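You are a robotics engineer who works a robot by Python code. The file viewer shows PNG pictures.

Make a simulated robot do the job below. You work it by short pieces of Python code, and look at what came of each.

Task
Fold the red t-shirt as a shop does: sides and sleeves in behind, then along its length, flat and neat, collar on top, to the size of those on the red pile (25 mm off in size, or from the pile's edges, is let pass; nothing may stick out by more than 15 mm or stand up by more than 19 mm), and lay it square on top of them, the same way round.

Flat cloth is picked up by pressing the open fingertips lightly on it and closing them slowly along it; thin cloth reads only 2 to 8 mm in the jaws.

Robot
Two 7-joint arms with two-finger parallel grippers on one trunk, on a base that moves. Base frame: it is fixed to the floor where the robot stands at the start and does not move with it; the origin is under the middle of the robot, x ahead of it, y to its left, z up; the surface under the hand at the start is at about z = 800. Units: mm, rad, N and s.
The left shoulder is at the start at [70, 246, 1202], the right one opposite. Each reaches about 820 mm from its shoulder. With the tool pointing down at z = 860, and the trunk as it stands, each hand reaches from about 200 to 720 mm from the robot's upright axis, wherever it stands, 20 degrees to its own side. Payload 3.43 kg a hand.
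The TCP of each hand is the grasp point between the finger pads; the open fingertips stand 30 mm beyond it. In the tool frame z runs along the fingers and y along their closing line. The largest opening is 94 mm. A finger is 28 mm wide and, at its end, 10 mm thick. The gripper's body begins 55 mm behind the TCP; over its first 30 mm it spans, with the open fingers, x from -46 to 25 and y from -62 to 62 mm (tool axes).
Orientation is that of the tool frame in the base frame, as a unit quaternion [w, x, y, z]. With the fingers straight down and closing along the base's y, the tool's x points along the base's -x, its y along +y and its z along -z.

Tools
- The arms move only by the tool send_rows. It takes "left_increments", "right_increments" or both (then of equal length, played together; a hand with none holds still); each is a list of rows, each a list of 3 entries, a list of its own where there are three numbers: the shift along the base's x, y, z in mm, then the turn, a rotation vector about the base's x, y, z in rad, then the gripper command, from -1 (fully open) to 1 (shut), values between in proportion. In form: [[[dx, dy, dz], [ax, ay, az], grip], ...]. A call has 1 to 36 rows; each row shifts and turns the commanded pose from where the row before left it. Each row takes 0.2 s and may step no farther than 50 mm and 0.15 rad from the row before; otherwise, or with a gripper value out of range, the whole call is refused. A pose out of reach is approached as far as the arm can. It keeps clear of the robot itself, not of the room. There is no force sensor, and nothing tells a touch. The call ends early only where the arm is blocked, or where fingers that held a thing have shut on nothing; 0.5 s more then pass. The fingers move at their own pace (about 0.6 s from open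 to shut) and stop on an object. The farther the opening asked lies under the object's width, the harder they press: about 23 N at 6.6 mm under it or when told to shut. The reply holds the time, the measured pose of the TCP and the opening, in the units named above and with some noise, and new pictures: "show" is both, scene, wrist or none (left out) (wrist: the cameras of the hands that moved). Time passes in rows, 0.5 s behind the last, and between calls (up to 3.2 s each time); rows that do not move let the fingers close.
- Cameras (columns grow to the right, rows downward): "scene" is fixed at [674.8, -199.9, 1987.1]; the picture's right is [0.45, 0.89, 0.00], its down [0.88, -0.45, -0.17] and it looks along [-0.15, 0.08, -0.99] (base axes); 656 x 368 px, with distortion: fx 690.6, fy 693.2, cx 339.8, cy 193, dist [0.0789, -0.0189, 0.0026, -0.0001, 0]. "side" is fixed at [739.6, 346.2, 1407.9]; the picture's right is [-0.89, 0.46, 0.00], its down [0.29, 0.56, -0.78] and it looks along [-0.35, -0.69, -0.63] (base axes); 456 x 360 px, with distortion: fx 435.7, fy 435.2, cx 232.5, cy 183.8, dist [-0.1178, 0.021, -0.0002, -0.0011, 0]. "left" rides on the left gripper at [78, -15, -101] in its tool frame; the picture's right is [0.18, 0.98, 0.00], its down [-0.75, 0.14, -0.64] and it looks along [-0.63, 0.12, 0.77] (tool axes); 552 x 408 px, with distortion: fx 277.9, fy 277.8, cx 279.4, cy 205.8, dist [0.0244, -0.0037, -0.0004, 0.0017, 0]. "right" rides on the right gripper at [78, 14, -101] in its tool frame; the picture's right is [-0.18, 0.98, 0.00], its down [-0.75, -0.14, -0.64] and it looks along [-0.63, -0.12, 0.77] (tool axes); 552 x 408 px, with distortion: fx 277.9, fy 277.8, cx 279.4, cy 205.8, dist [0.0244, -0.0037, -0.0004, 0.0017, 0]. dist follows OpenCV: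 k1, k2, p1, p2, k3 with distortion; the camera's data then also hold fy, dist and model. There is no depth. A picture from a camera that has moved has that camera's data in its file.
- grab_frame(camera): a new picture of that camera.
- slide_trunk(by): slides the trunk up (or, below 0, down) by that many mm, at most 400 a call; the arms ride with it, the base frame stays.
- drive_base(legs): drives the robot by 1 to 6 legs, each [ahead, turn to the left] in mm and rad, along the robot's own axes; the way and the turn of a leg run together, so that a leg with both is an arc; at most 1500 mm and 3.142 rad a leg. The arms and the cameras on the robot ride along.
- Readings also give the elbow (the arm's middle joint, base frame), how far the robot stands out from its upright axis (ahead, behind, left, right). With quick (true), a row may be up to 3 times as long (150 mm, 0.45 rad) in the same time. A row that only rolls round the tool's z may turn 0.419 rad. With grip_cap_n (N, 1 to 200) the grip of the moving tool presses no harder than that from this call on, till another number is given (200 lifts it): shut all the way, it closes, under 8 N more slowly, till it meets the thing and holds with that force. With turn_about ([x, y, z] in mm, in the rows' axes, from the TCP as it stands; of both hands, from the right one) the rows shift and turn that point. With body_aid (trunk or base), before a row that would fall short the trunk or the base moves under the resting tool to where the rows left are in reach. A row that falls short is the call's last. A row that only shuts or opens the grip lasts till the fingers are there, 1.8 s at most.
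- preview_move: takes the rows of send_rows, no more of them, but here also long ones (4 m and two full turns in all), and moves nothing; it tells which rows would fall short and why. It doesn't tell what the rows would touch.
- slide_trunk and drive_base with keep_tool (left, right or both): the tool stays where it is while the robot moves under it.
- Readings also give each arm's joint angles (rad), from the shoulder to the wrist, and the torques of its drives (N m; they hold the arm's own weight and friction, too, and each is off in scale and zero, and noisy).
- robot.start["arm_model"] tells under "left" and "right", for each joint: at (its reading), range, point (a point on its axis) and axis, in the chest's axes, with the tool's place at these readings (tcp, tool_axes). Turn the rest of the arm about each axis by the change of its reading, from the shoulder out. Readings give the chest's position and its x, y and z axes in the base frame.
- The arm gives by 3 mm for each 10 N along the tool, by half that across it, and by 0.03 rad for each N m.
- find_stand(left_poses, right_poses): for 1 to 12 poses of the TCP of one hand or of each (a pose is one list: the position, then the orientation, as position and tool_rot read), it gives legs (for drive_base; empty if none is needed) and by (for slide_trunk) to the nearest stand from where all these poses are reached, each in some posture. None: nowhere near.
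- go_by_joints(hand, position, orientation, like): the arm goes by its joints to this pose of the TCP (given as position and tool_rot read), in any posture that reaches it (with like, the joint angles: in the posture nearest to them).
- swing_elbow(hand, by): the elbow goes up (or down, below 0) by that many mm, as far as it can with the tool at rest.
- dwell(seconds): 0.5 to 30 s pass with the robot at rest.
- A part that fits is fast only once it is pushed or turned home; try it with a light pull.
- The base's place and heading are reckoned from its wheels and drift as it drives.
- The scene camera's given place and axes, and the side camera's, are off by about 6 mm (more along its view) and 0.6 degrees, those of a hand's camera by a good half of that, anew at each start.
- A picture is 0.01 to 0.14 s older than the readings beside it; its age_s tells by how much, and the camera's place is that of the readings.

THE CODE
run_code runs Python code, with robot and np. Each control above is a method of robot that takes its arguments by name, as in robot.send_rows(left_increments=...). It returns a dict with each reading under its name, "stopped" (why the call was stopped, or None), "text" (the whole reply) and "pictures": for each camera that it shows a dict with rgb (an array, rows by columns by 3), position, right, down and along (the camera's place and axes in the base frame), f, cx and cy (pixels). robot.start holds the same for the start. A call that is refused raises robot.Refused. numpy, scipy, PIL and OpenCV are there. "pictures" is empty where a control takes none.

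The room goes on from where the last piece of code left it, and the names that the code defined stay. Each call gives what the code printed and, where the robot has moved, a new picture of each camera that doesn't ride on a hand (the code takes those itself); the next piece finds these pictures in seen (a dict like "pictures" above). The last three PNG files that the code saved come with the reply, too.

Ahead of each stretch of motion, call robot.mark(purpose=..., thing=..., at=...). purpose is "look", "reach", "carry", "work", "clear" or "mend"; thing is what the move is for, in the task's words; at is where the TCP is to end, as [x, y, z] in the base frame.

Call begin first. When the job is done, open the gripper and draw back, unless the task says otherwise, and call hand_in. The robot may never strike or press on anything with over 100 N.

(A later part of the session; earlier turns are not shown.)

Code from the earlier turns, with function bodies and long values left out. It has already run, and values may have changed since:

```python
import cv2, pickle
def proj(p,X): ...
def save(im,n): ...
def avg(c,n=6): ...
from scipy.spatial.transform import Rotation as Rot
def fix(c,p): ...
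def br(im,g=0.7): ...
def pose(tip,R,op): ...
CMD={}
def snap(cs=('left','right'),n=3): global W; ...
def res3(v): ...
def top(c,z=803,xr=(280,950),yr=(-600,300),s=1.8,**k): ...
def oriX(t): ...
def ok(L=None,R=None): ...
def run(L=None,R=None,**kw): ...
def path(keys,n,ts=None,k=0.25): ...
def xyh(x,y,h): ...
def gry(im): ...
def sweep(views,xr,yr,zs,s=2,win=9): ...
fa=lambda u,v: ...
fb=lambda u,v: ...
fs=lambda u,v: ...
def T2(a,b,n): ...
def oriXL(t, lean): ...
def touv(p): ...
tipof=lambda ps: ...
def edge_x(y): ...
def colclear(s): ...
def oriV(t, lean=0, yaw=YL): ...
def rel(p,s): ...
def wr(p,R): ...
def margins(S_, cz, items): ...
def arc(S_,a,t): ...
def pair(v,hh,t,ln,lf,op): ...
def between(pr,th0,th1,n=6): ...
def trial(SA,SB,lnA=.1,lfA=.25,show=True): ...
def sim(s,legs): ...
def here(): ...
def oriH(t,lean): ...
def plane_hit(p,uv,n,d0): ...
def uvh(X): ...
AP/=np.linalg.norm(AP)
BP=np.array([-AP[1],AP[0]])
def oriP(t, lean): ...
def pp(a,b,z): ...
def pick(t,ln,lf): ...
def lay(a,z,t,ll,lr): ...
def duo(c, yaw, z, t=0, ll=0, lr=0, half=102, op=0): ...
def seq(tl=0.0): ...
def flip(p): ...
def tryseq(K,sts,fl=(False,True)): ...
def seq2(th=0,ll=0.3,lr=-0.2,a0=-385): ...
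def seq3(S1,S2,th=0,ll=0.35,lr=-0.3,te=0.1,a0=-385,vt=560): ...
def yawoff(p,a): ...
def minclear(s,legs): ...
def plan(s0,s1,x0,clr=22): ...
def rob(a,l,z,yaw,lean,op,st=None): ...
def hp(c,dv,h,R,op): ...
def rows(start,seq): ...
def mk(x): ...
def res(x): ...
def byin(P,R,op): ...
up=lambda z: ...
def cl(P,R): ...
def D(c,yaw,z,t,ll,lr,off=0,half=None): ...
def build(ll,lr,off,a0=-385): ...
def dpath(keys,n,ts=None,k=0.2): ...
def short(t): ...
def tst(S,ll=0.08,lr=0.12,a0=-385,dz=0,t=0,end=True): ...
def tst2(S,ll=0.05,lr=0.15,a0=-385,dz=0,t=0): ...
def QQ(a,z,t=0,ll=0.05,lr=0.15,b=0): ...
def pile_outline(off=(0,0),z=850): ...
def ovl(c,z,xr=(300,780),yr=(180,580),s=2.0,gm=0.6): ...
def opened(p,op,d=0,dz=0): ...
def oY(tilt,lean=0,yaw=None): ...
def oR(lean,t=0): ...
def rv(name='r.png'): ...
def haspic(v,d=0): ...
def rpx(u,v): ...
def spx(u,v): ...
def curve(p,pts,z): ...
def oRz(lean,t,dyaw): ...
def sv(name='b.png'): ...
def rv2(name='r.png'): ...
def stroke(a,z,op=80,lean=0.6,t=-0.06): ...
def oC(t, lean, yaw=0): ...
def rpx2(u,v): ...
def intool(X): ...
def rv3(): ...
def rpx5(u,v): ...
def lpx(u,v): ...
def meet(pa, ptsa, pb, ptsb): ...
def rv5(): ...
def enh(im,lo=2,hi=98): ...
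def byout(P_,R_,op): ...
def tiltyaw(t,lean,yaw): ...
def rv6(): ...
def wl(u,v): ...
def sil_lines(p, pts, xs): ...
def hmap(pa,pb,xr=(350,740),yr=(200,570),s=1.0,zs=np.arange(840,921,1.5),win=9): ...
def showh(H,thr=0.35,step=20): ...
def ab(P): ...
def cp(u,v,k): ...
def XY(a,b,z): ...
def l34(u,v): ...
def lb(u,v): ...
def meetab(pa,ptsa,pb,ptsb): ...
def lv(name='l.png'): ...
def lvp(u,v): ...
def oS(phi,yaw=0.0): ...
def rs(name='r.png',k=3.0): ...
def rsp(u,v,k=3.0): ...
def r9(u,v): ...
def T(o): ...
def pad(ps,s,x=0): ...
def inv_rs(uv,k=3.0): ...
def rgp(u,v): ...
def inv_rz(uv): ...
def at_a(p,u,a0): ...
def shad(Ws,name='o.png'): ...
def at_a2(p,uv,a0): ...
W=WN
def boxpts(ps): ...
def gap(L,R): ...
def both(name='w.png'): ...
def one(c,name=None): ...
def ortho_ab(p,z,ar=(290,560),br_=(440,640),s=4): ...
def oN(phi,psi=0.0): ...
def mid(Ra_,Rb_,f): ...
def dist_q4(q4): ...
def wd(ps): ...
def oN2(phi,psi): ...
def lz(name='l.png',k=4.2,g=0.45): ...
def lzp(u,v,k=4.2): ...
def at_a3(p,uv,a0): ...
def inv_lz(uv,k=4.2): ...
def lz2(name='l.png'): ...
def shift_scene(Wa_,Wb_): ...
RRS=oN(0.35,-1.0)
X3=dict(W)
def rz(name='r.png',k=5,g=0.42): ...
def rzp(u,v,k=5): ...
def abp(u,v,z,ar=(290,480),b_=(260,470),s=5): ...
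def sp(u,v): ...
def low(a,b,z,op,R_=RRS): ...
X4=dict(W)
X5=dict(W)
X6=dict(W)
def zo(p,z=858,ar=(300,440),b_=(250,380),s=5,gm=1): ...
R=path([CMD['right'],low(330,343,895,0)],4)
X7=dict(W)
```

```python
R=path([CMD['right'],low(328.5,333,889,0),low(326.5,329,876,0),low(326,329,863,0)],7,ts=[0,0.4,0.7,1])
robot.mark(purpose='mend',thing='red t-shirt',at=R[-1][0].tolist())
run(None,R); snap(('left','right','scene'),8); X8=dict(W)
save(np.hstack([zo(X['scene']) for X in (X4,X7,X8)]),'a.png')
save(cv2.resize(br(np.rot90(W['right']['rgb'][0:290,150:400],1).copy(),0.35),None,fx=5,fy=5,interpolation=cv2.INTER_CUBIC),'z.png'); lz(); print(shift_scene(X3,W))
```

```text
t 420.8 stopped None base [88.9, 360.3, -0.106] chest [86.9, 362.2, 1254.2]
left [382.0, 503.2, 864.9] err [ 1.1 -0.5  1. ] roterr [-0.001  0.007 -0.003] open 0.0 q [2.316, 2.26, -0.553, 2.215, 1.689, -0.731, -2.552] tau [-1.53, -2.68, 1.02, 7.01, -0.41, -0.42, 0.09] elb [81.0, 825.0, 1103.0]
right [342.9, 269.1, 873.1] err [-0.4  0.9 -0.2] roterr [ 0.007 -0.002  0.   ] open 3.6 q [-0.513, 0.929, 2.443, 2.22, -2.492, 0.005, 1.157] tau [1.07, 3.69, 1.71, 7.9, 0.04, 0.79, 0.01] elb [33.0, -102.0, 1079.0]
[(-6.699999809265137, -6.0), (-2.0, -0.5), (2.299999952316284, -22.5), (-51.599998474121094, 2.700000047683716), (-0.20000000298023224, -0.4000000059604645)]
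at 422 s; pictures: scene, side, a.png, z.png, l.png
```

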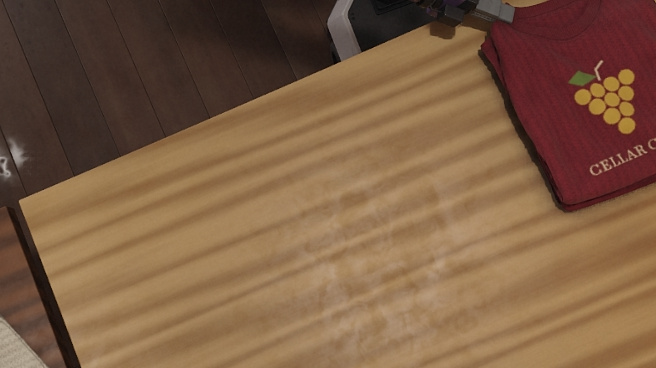

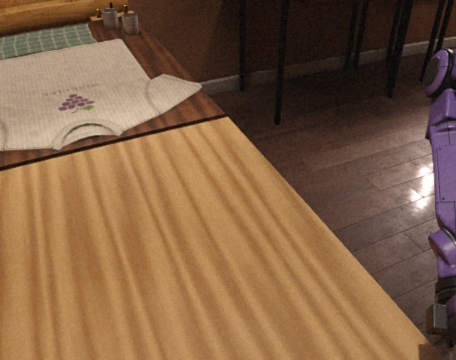

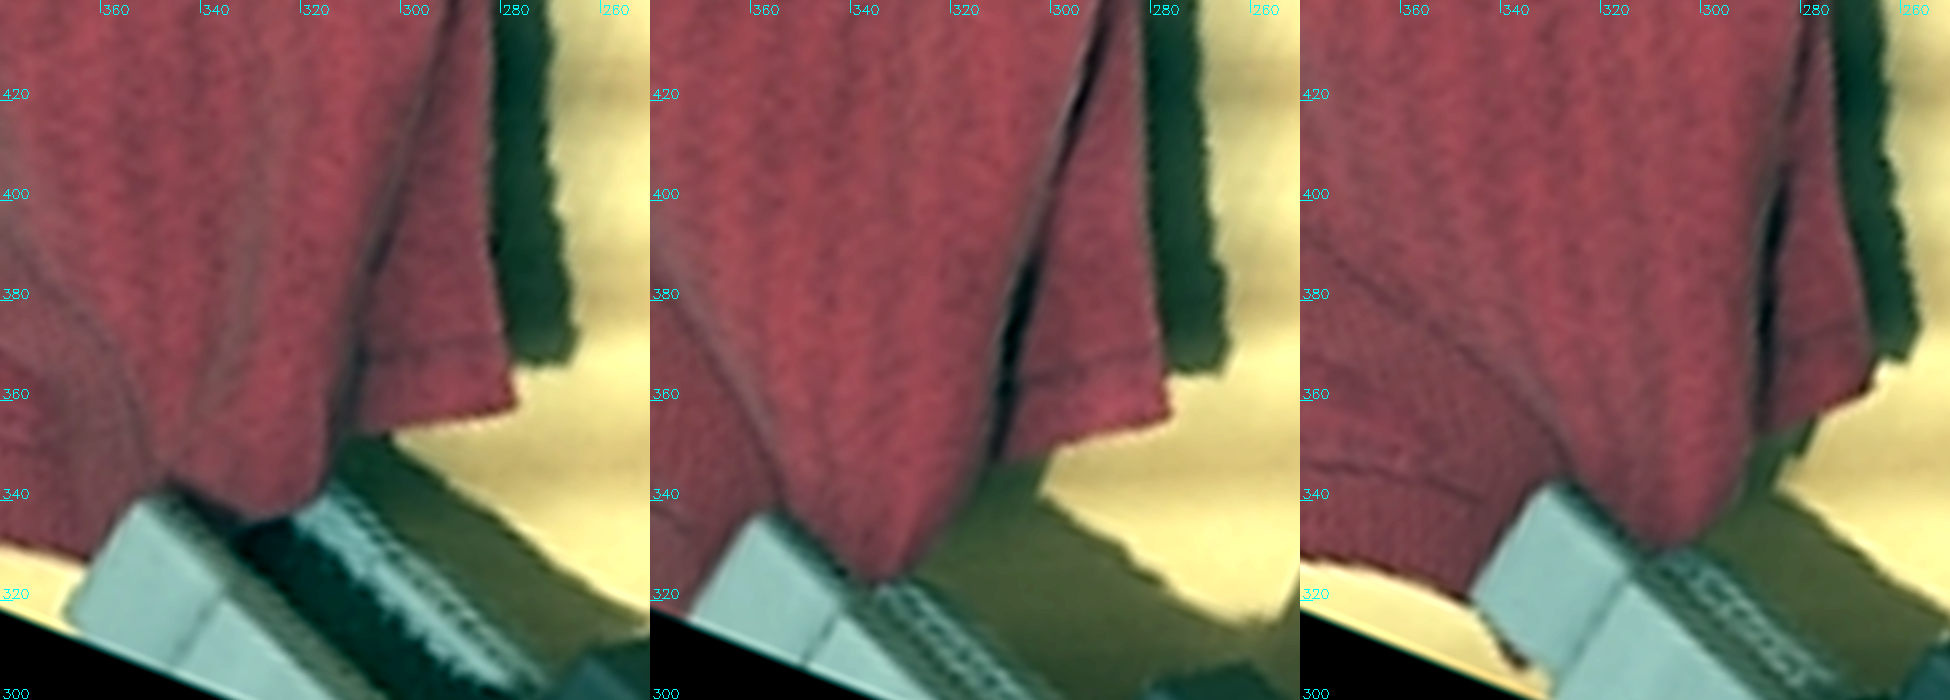

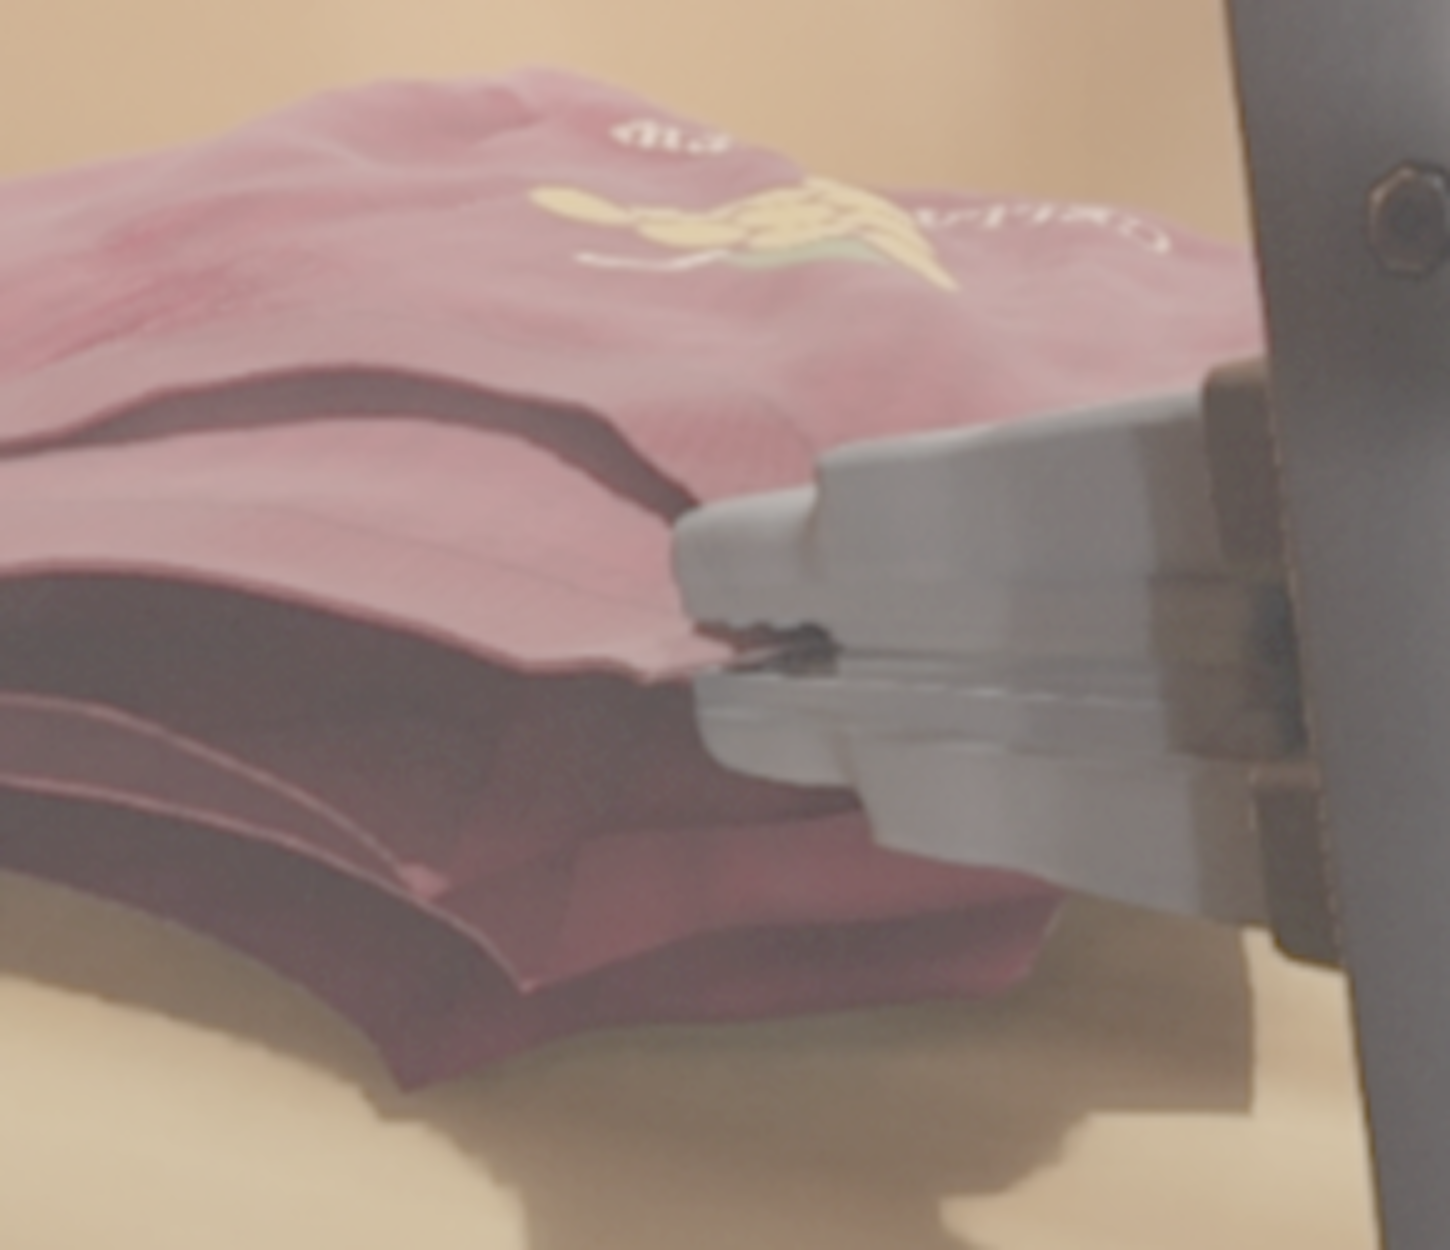

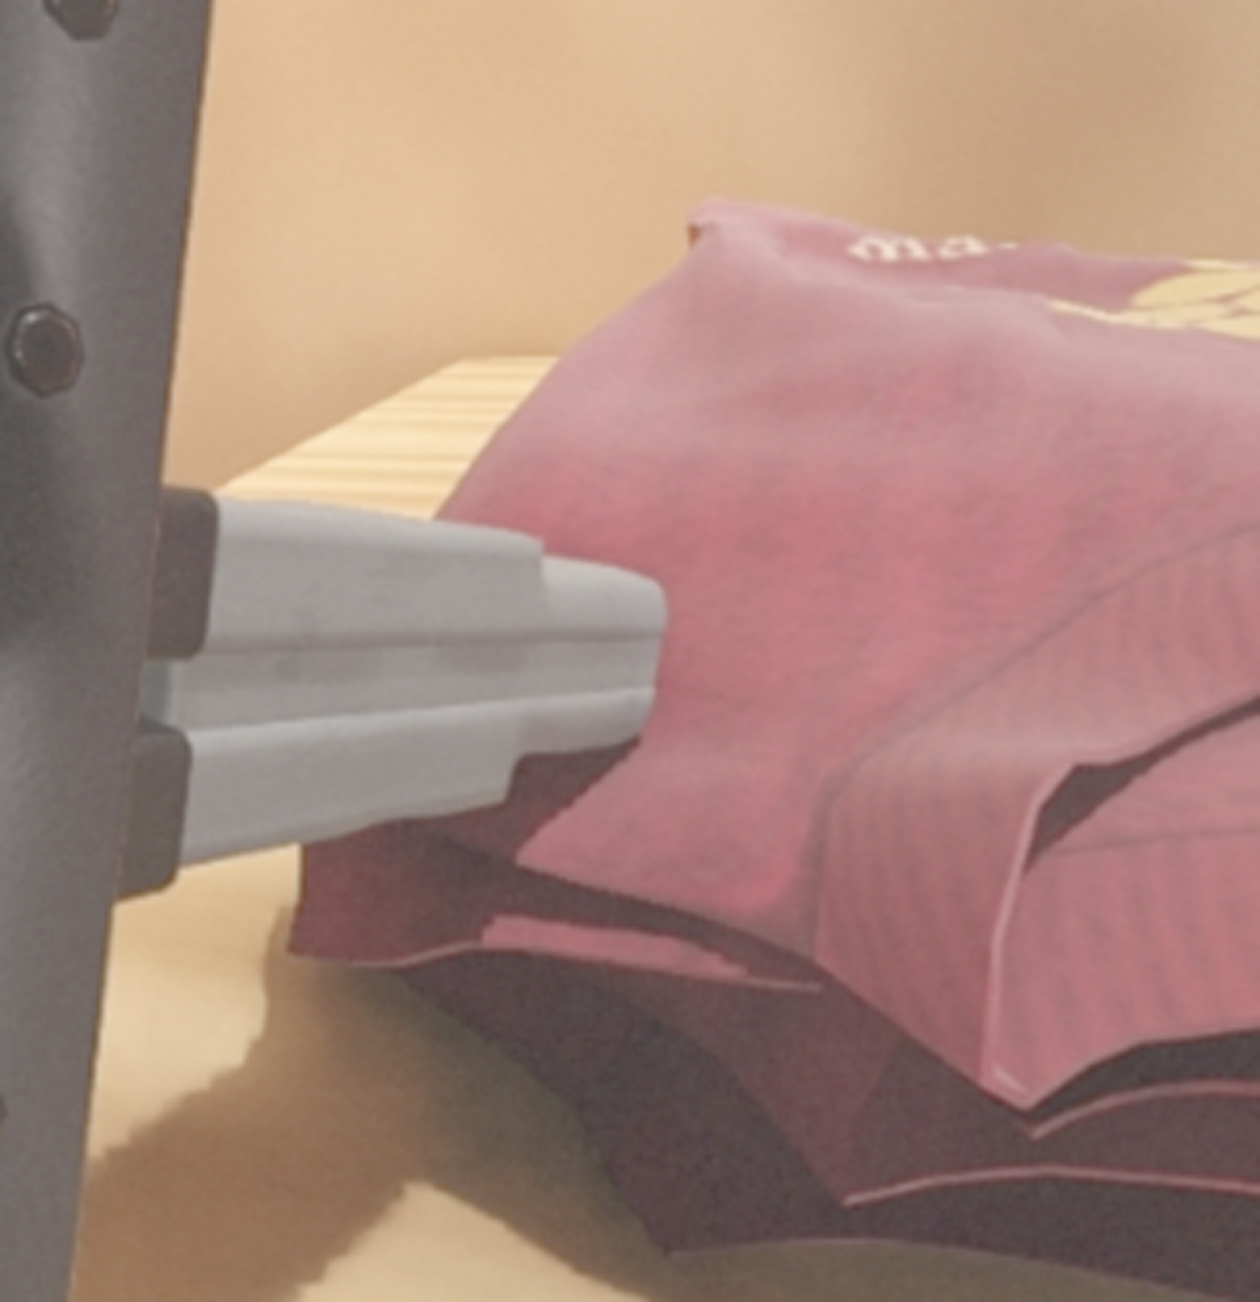

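```python
def enh(p,rs,cs,k,lo=8,hi=110,gm=0.6,rot=1):
    im=np.rot90(p['rgb'][rs[0]:rs[1],cs[0]:cs[1]],rot).astype(float)
    im=(np.clip((im-lo)/(hi-lo),0,1)**gm*255).astype(np.uint8)
    return cv2.resize(np.ascontiguousarray(im),None,fx=k,fy=k,interpolation=cv2.INTER_CUBIC)
save(enh(X7['right'],(0,270),(140,330),6.5,lo=0,hi=100),'z.png')
p7=X7['right']
def zp(u,v,r0=60,c1=340,k=6.5): return (c1-1-((v+0.5)/k-0.5), r0+(u+0.5)/k-0.5)
for nm,uv in {'inner low':(1130,935),'inner up':(1250,825),'outer':(1360,930),'mid in':(600,750),'mid out':(600,810),'left':(80,660)}.items():
    print(nm,[at_a3(p7,zp(*uv),a0) for a0 in (330,340,350)])
save(np.hstack([ortho_ab(X['scene'],858,(300,690),(250,400),3) for X in (X3,X7,X8)]),'a.png')
```

```text
inner low [([330.0, 297.6], 852.9), ([340.0, 298.6], 845.1), ([350.0, 299.6], 837.4)]
inner up [([330.0, 289.2], 866.3), ([340.0, 289.6], 859.6), ([350.0, 290.0], 853.0)]
outer [([330.0, 279.2], 858.9), ([340.0, 278.8], 851.7), ([350.0, 278.4], 844.4)]
mid in [([330.0, 347.1], 858.5), ([340.0, 352.0], 851.1), ([350.0, 357.0], 843.8)]
mid out [([330.0, 347.1], 852.0), ([340.0, 352.0], 844.2), ([350.0, 356.9], 836.4)]
left [([330.0, 402.7], 854.4), ([340.0, 412.0], 846.8), ([350.0, 421.3], 839.2)]
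at 422 s; pictures: z.png, a.png
```

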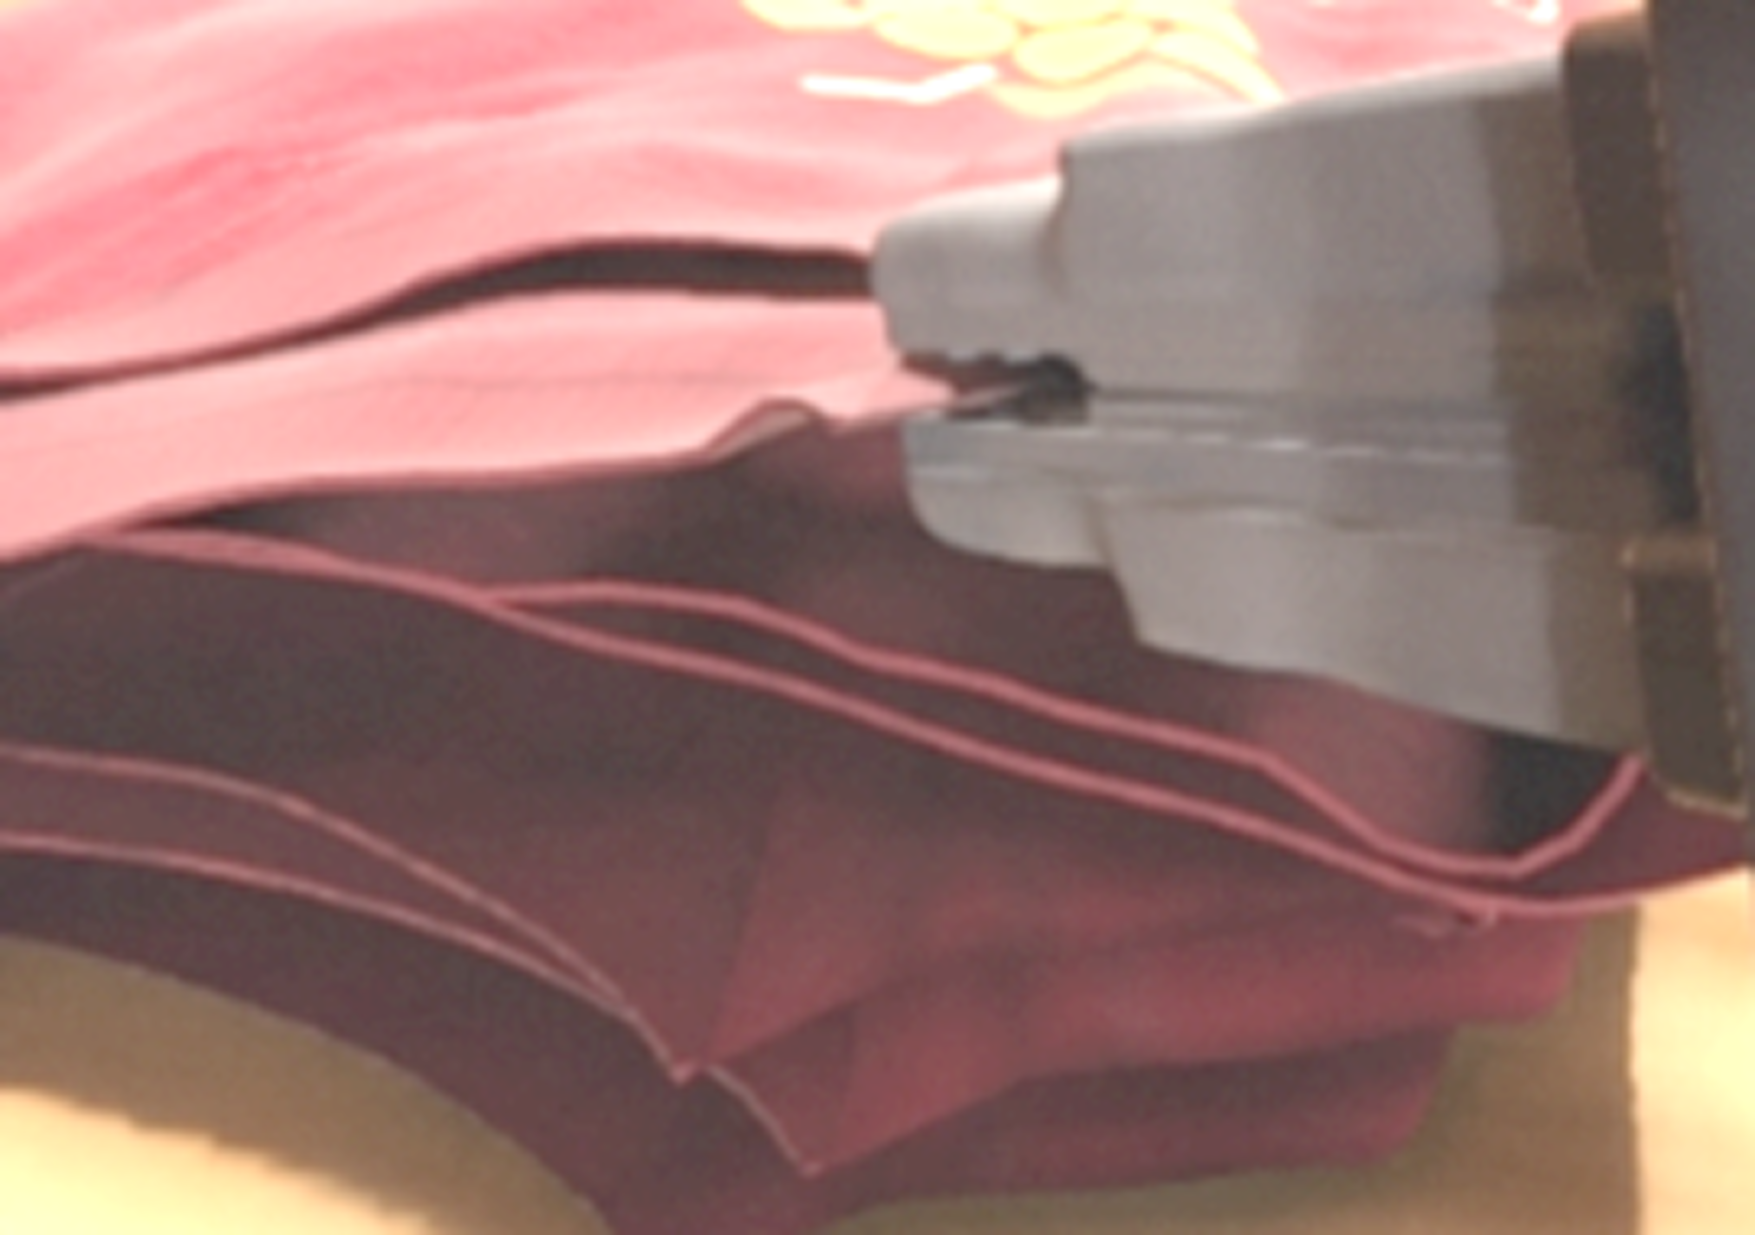

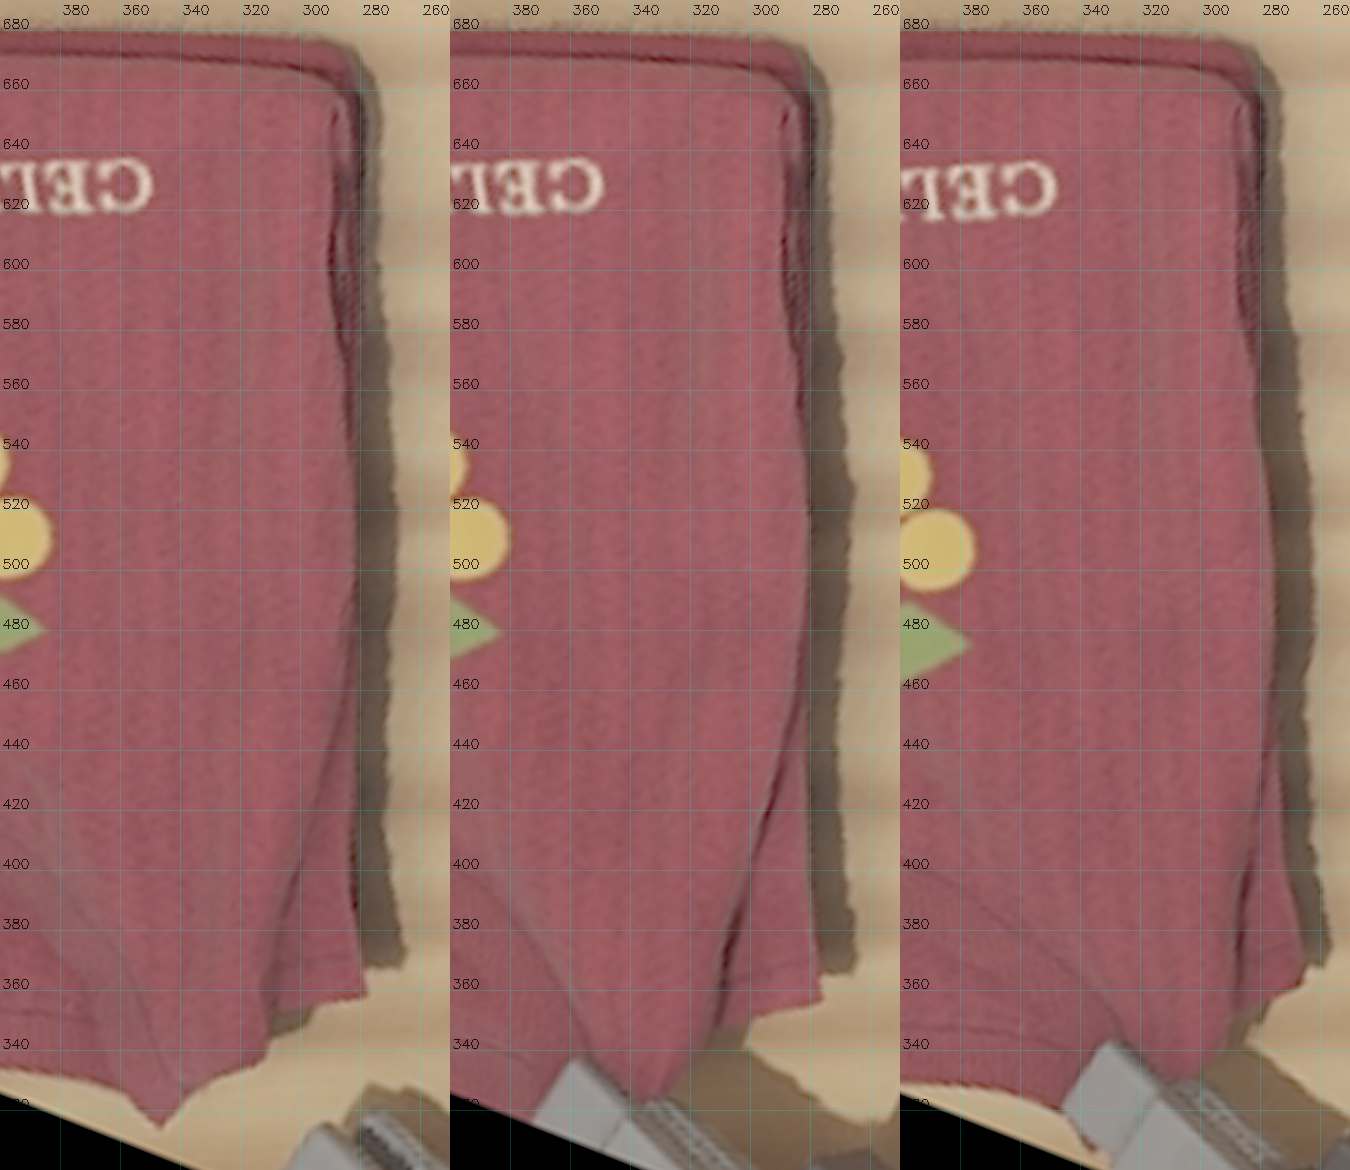

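```python
R=path([CMD['right'],low(327,345,874,0),low(328,362,880,0),low(329,376,880,0)],8,ts=[0,0.35,0.7,1])
robot.mark(purpose='mend',thing='red t-shirt',at=R[-1][0].tolist())
run(None,R); snap(('left','right','scene'),8); X9=dict(W)
save(np.hstack([ortho_ab(X['scene'],858,(300,690),(250,440),3) for X in (X3,X9)]),'a.png')
save(enh(W['right'],(0,280),(150,380),5.5,lo=0,hi=130),'z.png'); lz(); print(shift_scene(X3,W))
```

```text
t 424.2 stopped None base [88.9, 360.3, -0.106] chest [86.9, 362.1, 1253.8]
left [382.0, 503.2, 864.9] err [ 1.1 -0.5  1. ] roterr [ 0.001  0.006 -0.004] open 0.0 q [2.314, 2.26, -0.553, 2.217, 1.691, -0.733, -2.553] tau [-1.94, -3.18, 1.08, 7.55, -0.33, -0.37, 0.03] elb [80.0, 825.0, 1102.0]
right [351.0, 315.1, 889.7] err [-0.6  0.5 -0.6] roterr [ 0.004 -0.001  0.   ] open 3.6 q [-0.565, 0.691, 2.491, 2.248, -2.428, -0.225, 1.049] tau [-0.64, 0.95, 0.79, 9.43, 0.11, 0.56, 0.08] elb [5.0, -49.0, 1043.0]
[(-3.5999999046325684, -3.200000047683716), (-1.5, -0.6000000238418579), (-2.0, 6.800000190734863), (-2.4000000953674316, 7.800000190734863), (-0.20000000298023224, 0.10000000149011612)]
at 424 s; pictures: scene, side, a.png, z.png, l.png
```

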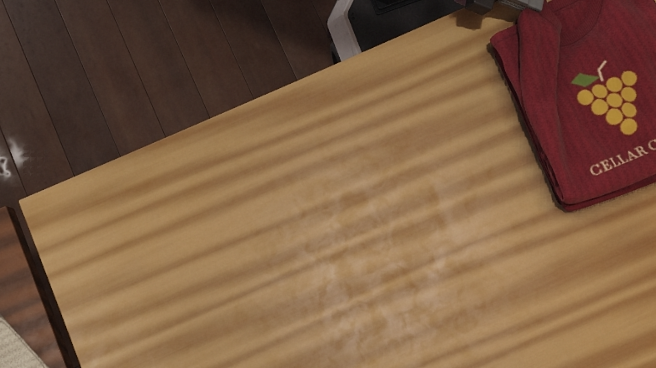

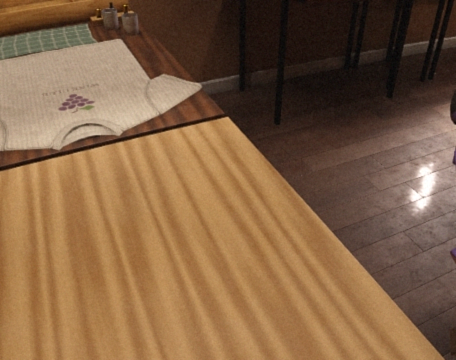

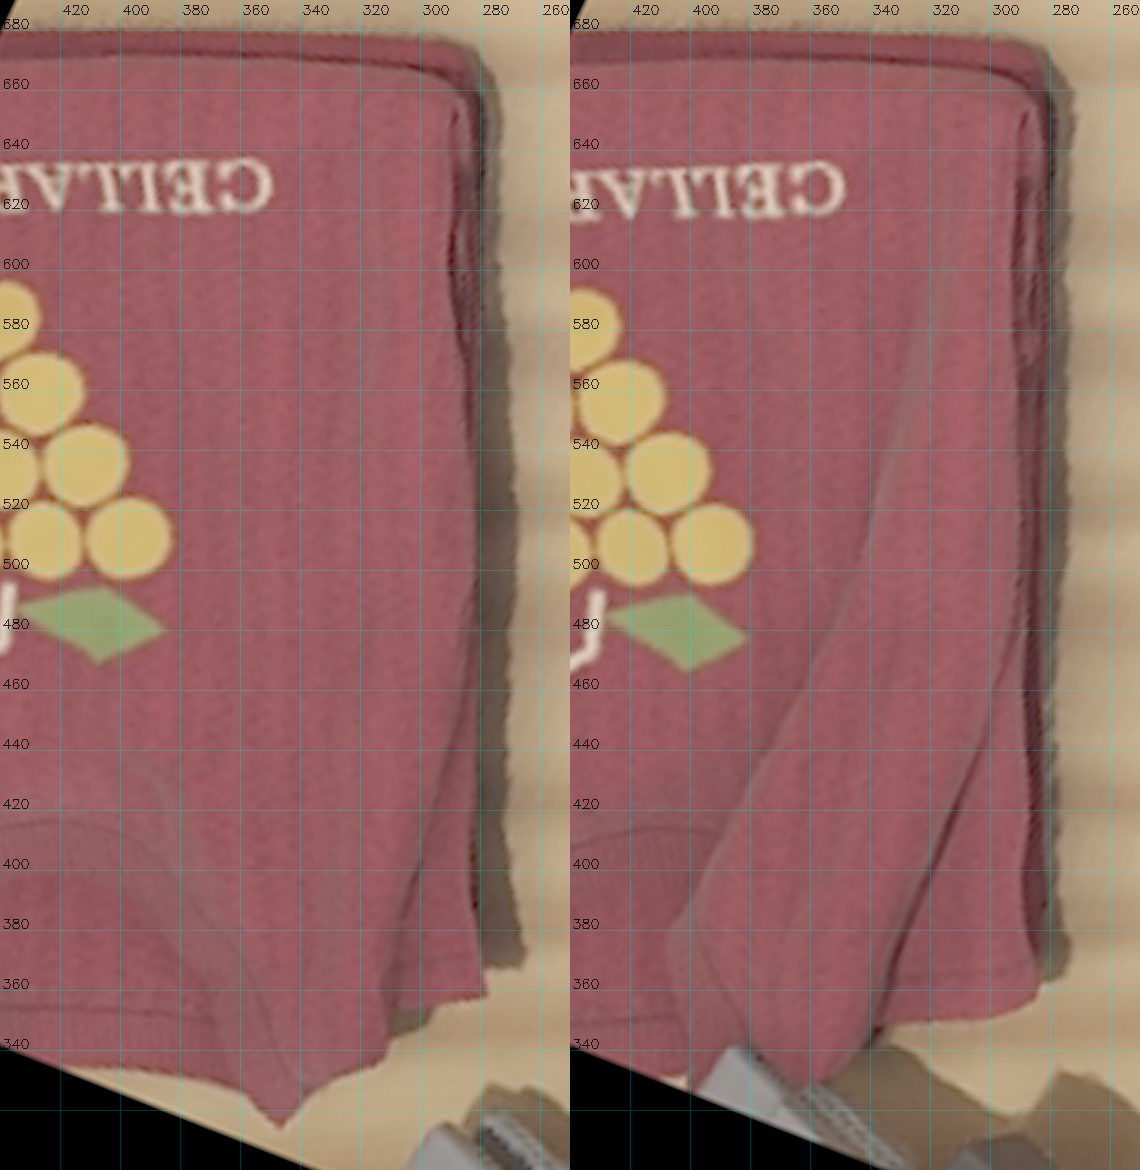

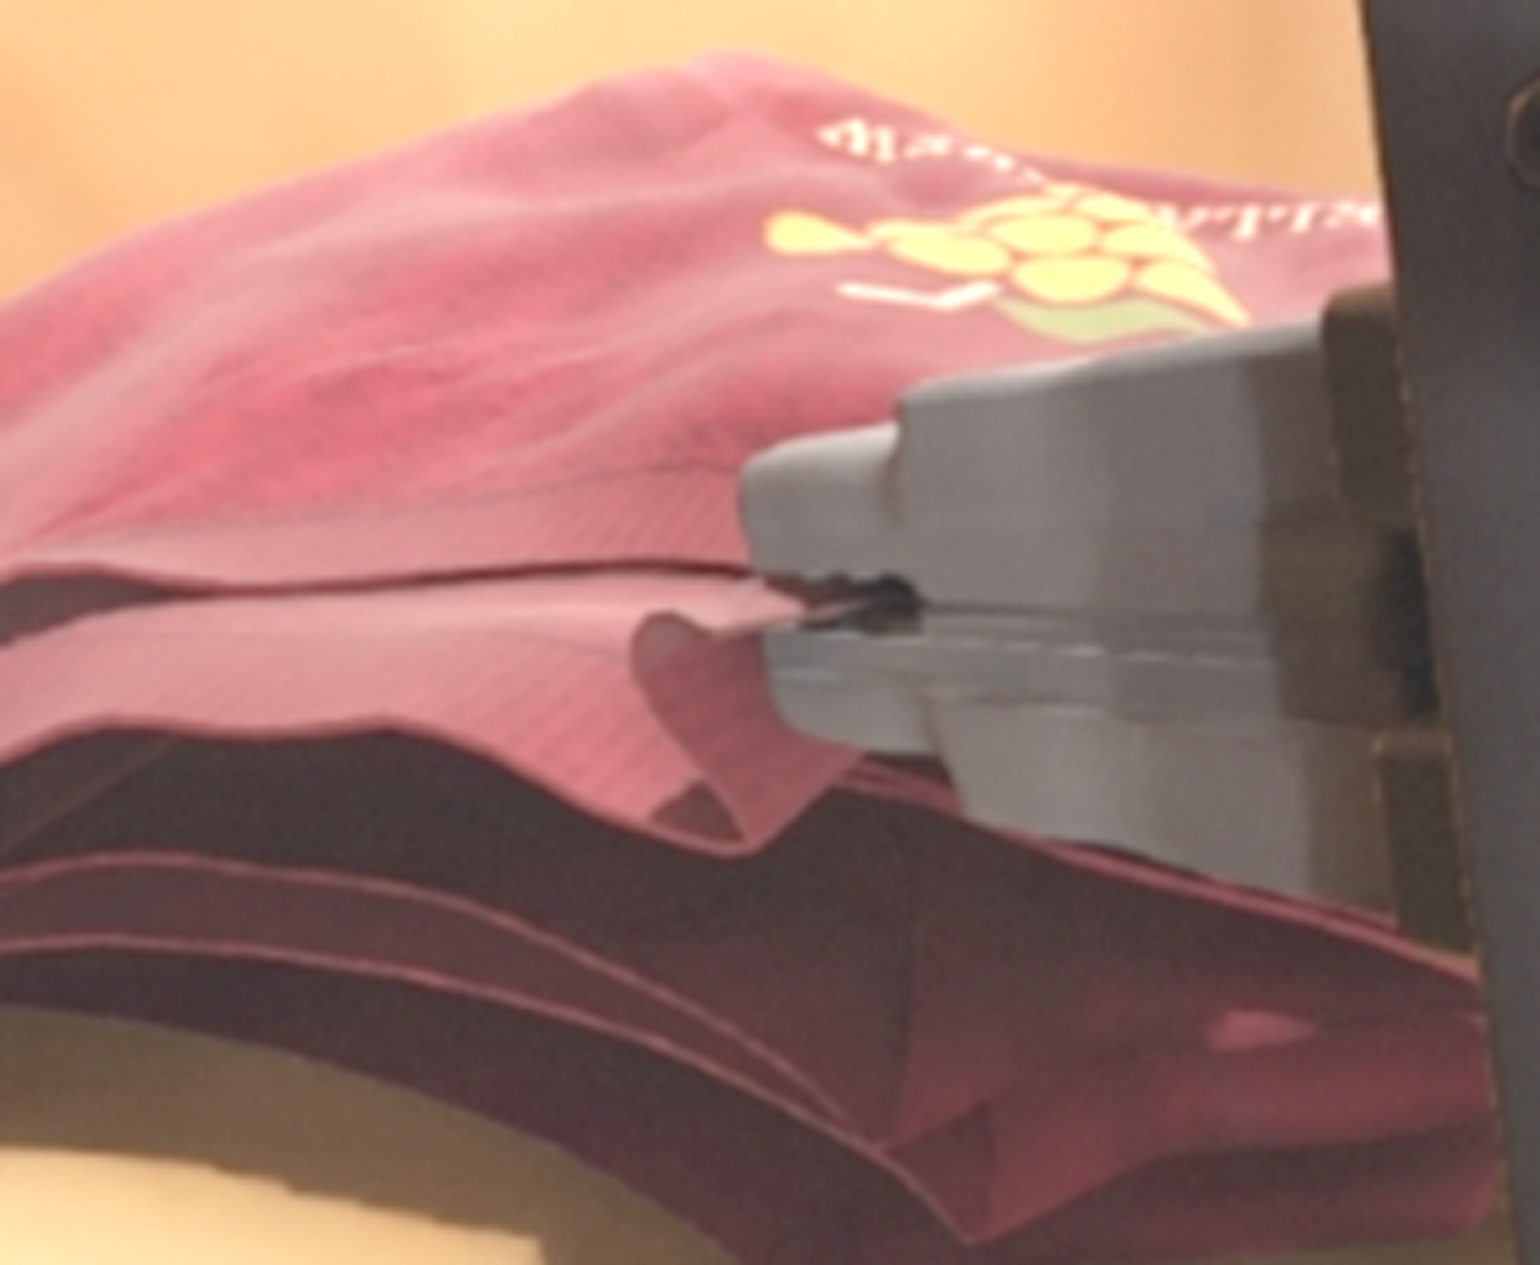

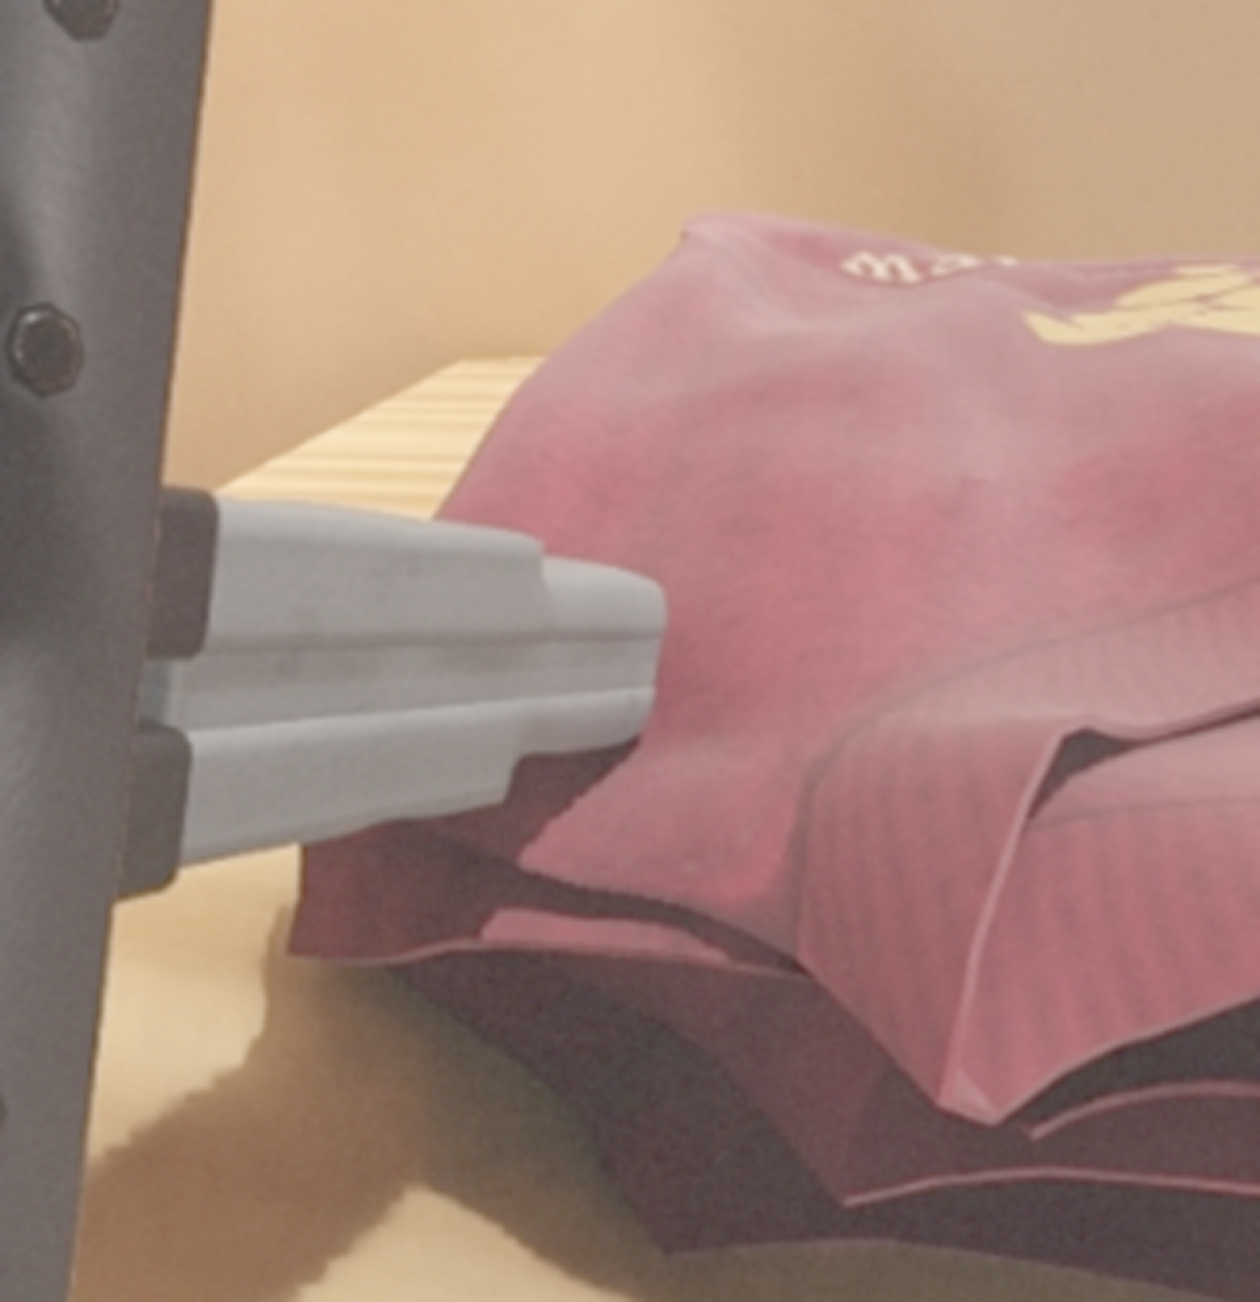

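```python
def roll(R_,t): return R_*Rot.from_rotvec([0,0,t])
for t in (0.4,-0.4): print(t,np.round(roll(RRS,t).apply([78,14,-131])))
t=0.4 if roll(RRS,0.4).apply([1,0,0])[2]<0 else -0.4
RRT=roll(oN(0.25,-1.0),t)
R=path([CMD['right'],pose(XY(333,372,922),RRT,0)],7)
robot.mark(purpose='mend',thing='red t-shirt',at=R[-1][0].tolist())
run(None,R); snap(('left','right','scene'),8); X10=dict(W)
save(np.hstack([ortho_ab(X['scene'],858,(300,690),(250,440),3) for X in (X9,X10)]),'a.png')
save(enh(W['right'],(0,300),(90,380),4.5,lo=0,hi=130),'z.png'); print(shift_scene(X3,W))
```

```text
0.4 [-120.  -42.   86.]
-0.4 [-141.  -51.   28.]
t 426.6 stopped None base [88.9, 360.3, -0.106] chest [86.8, 362.2, 1253.7]
left [381.9, 503.3, 864.9] err [ 1.  -0.4  1. ] roterr [ 0.001  0.006 -0.004] open 0.0 q [2.314, 2.26, -0.553, 2.217, 1.691, -0.733, -2.553] tau [-1.62, -2.68, 0.94, 7.09, -0.42, -0.34, 0.07] elb [80.0, 825.0, 1102.0]
right [354.6, 310.4, 929.2] err [ 0.1  0.9 -0.2] roterr [ 0.003 -0.001 -0.   ] open 3.6 q [-0.531, 0.799, 2.464, 2.328, -2.58, -0.113, 0.826] tau [0.5, 2.17, 1.02, 9.12, 0.17, 0.87, 0.06] elb [20.0, -74.0, 1057.0]
[(-3.5999999046325684, -3.0999999046325684), (-3.299999952316284, -0.800000011920929), (6.800000190734863, 11.600000381469727), (-10.199999809265137, 12.399999618530273), (-0.20000000298023224, 0.4000000059604645)]
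at 427 s; pictures: scene, side, a.png, z.png
```

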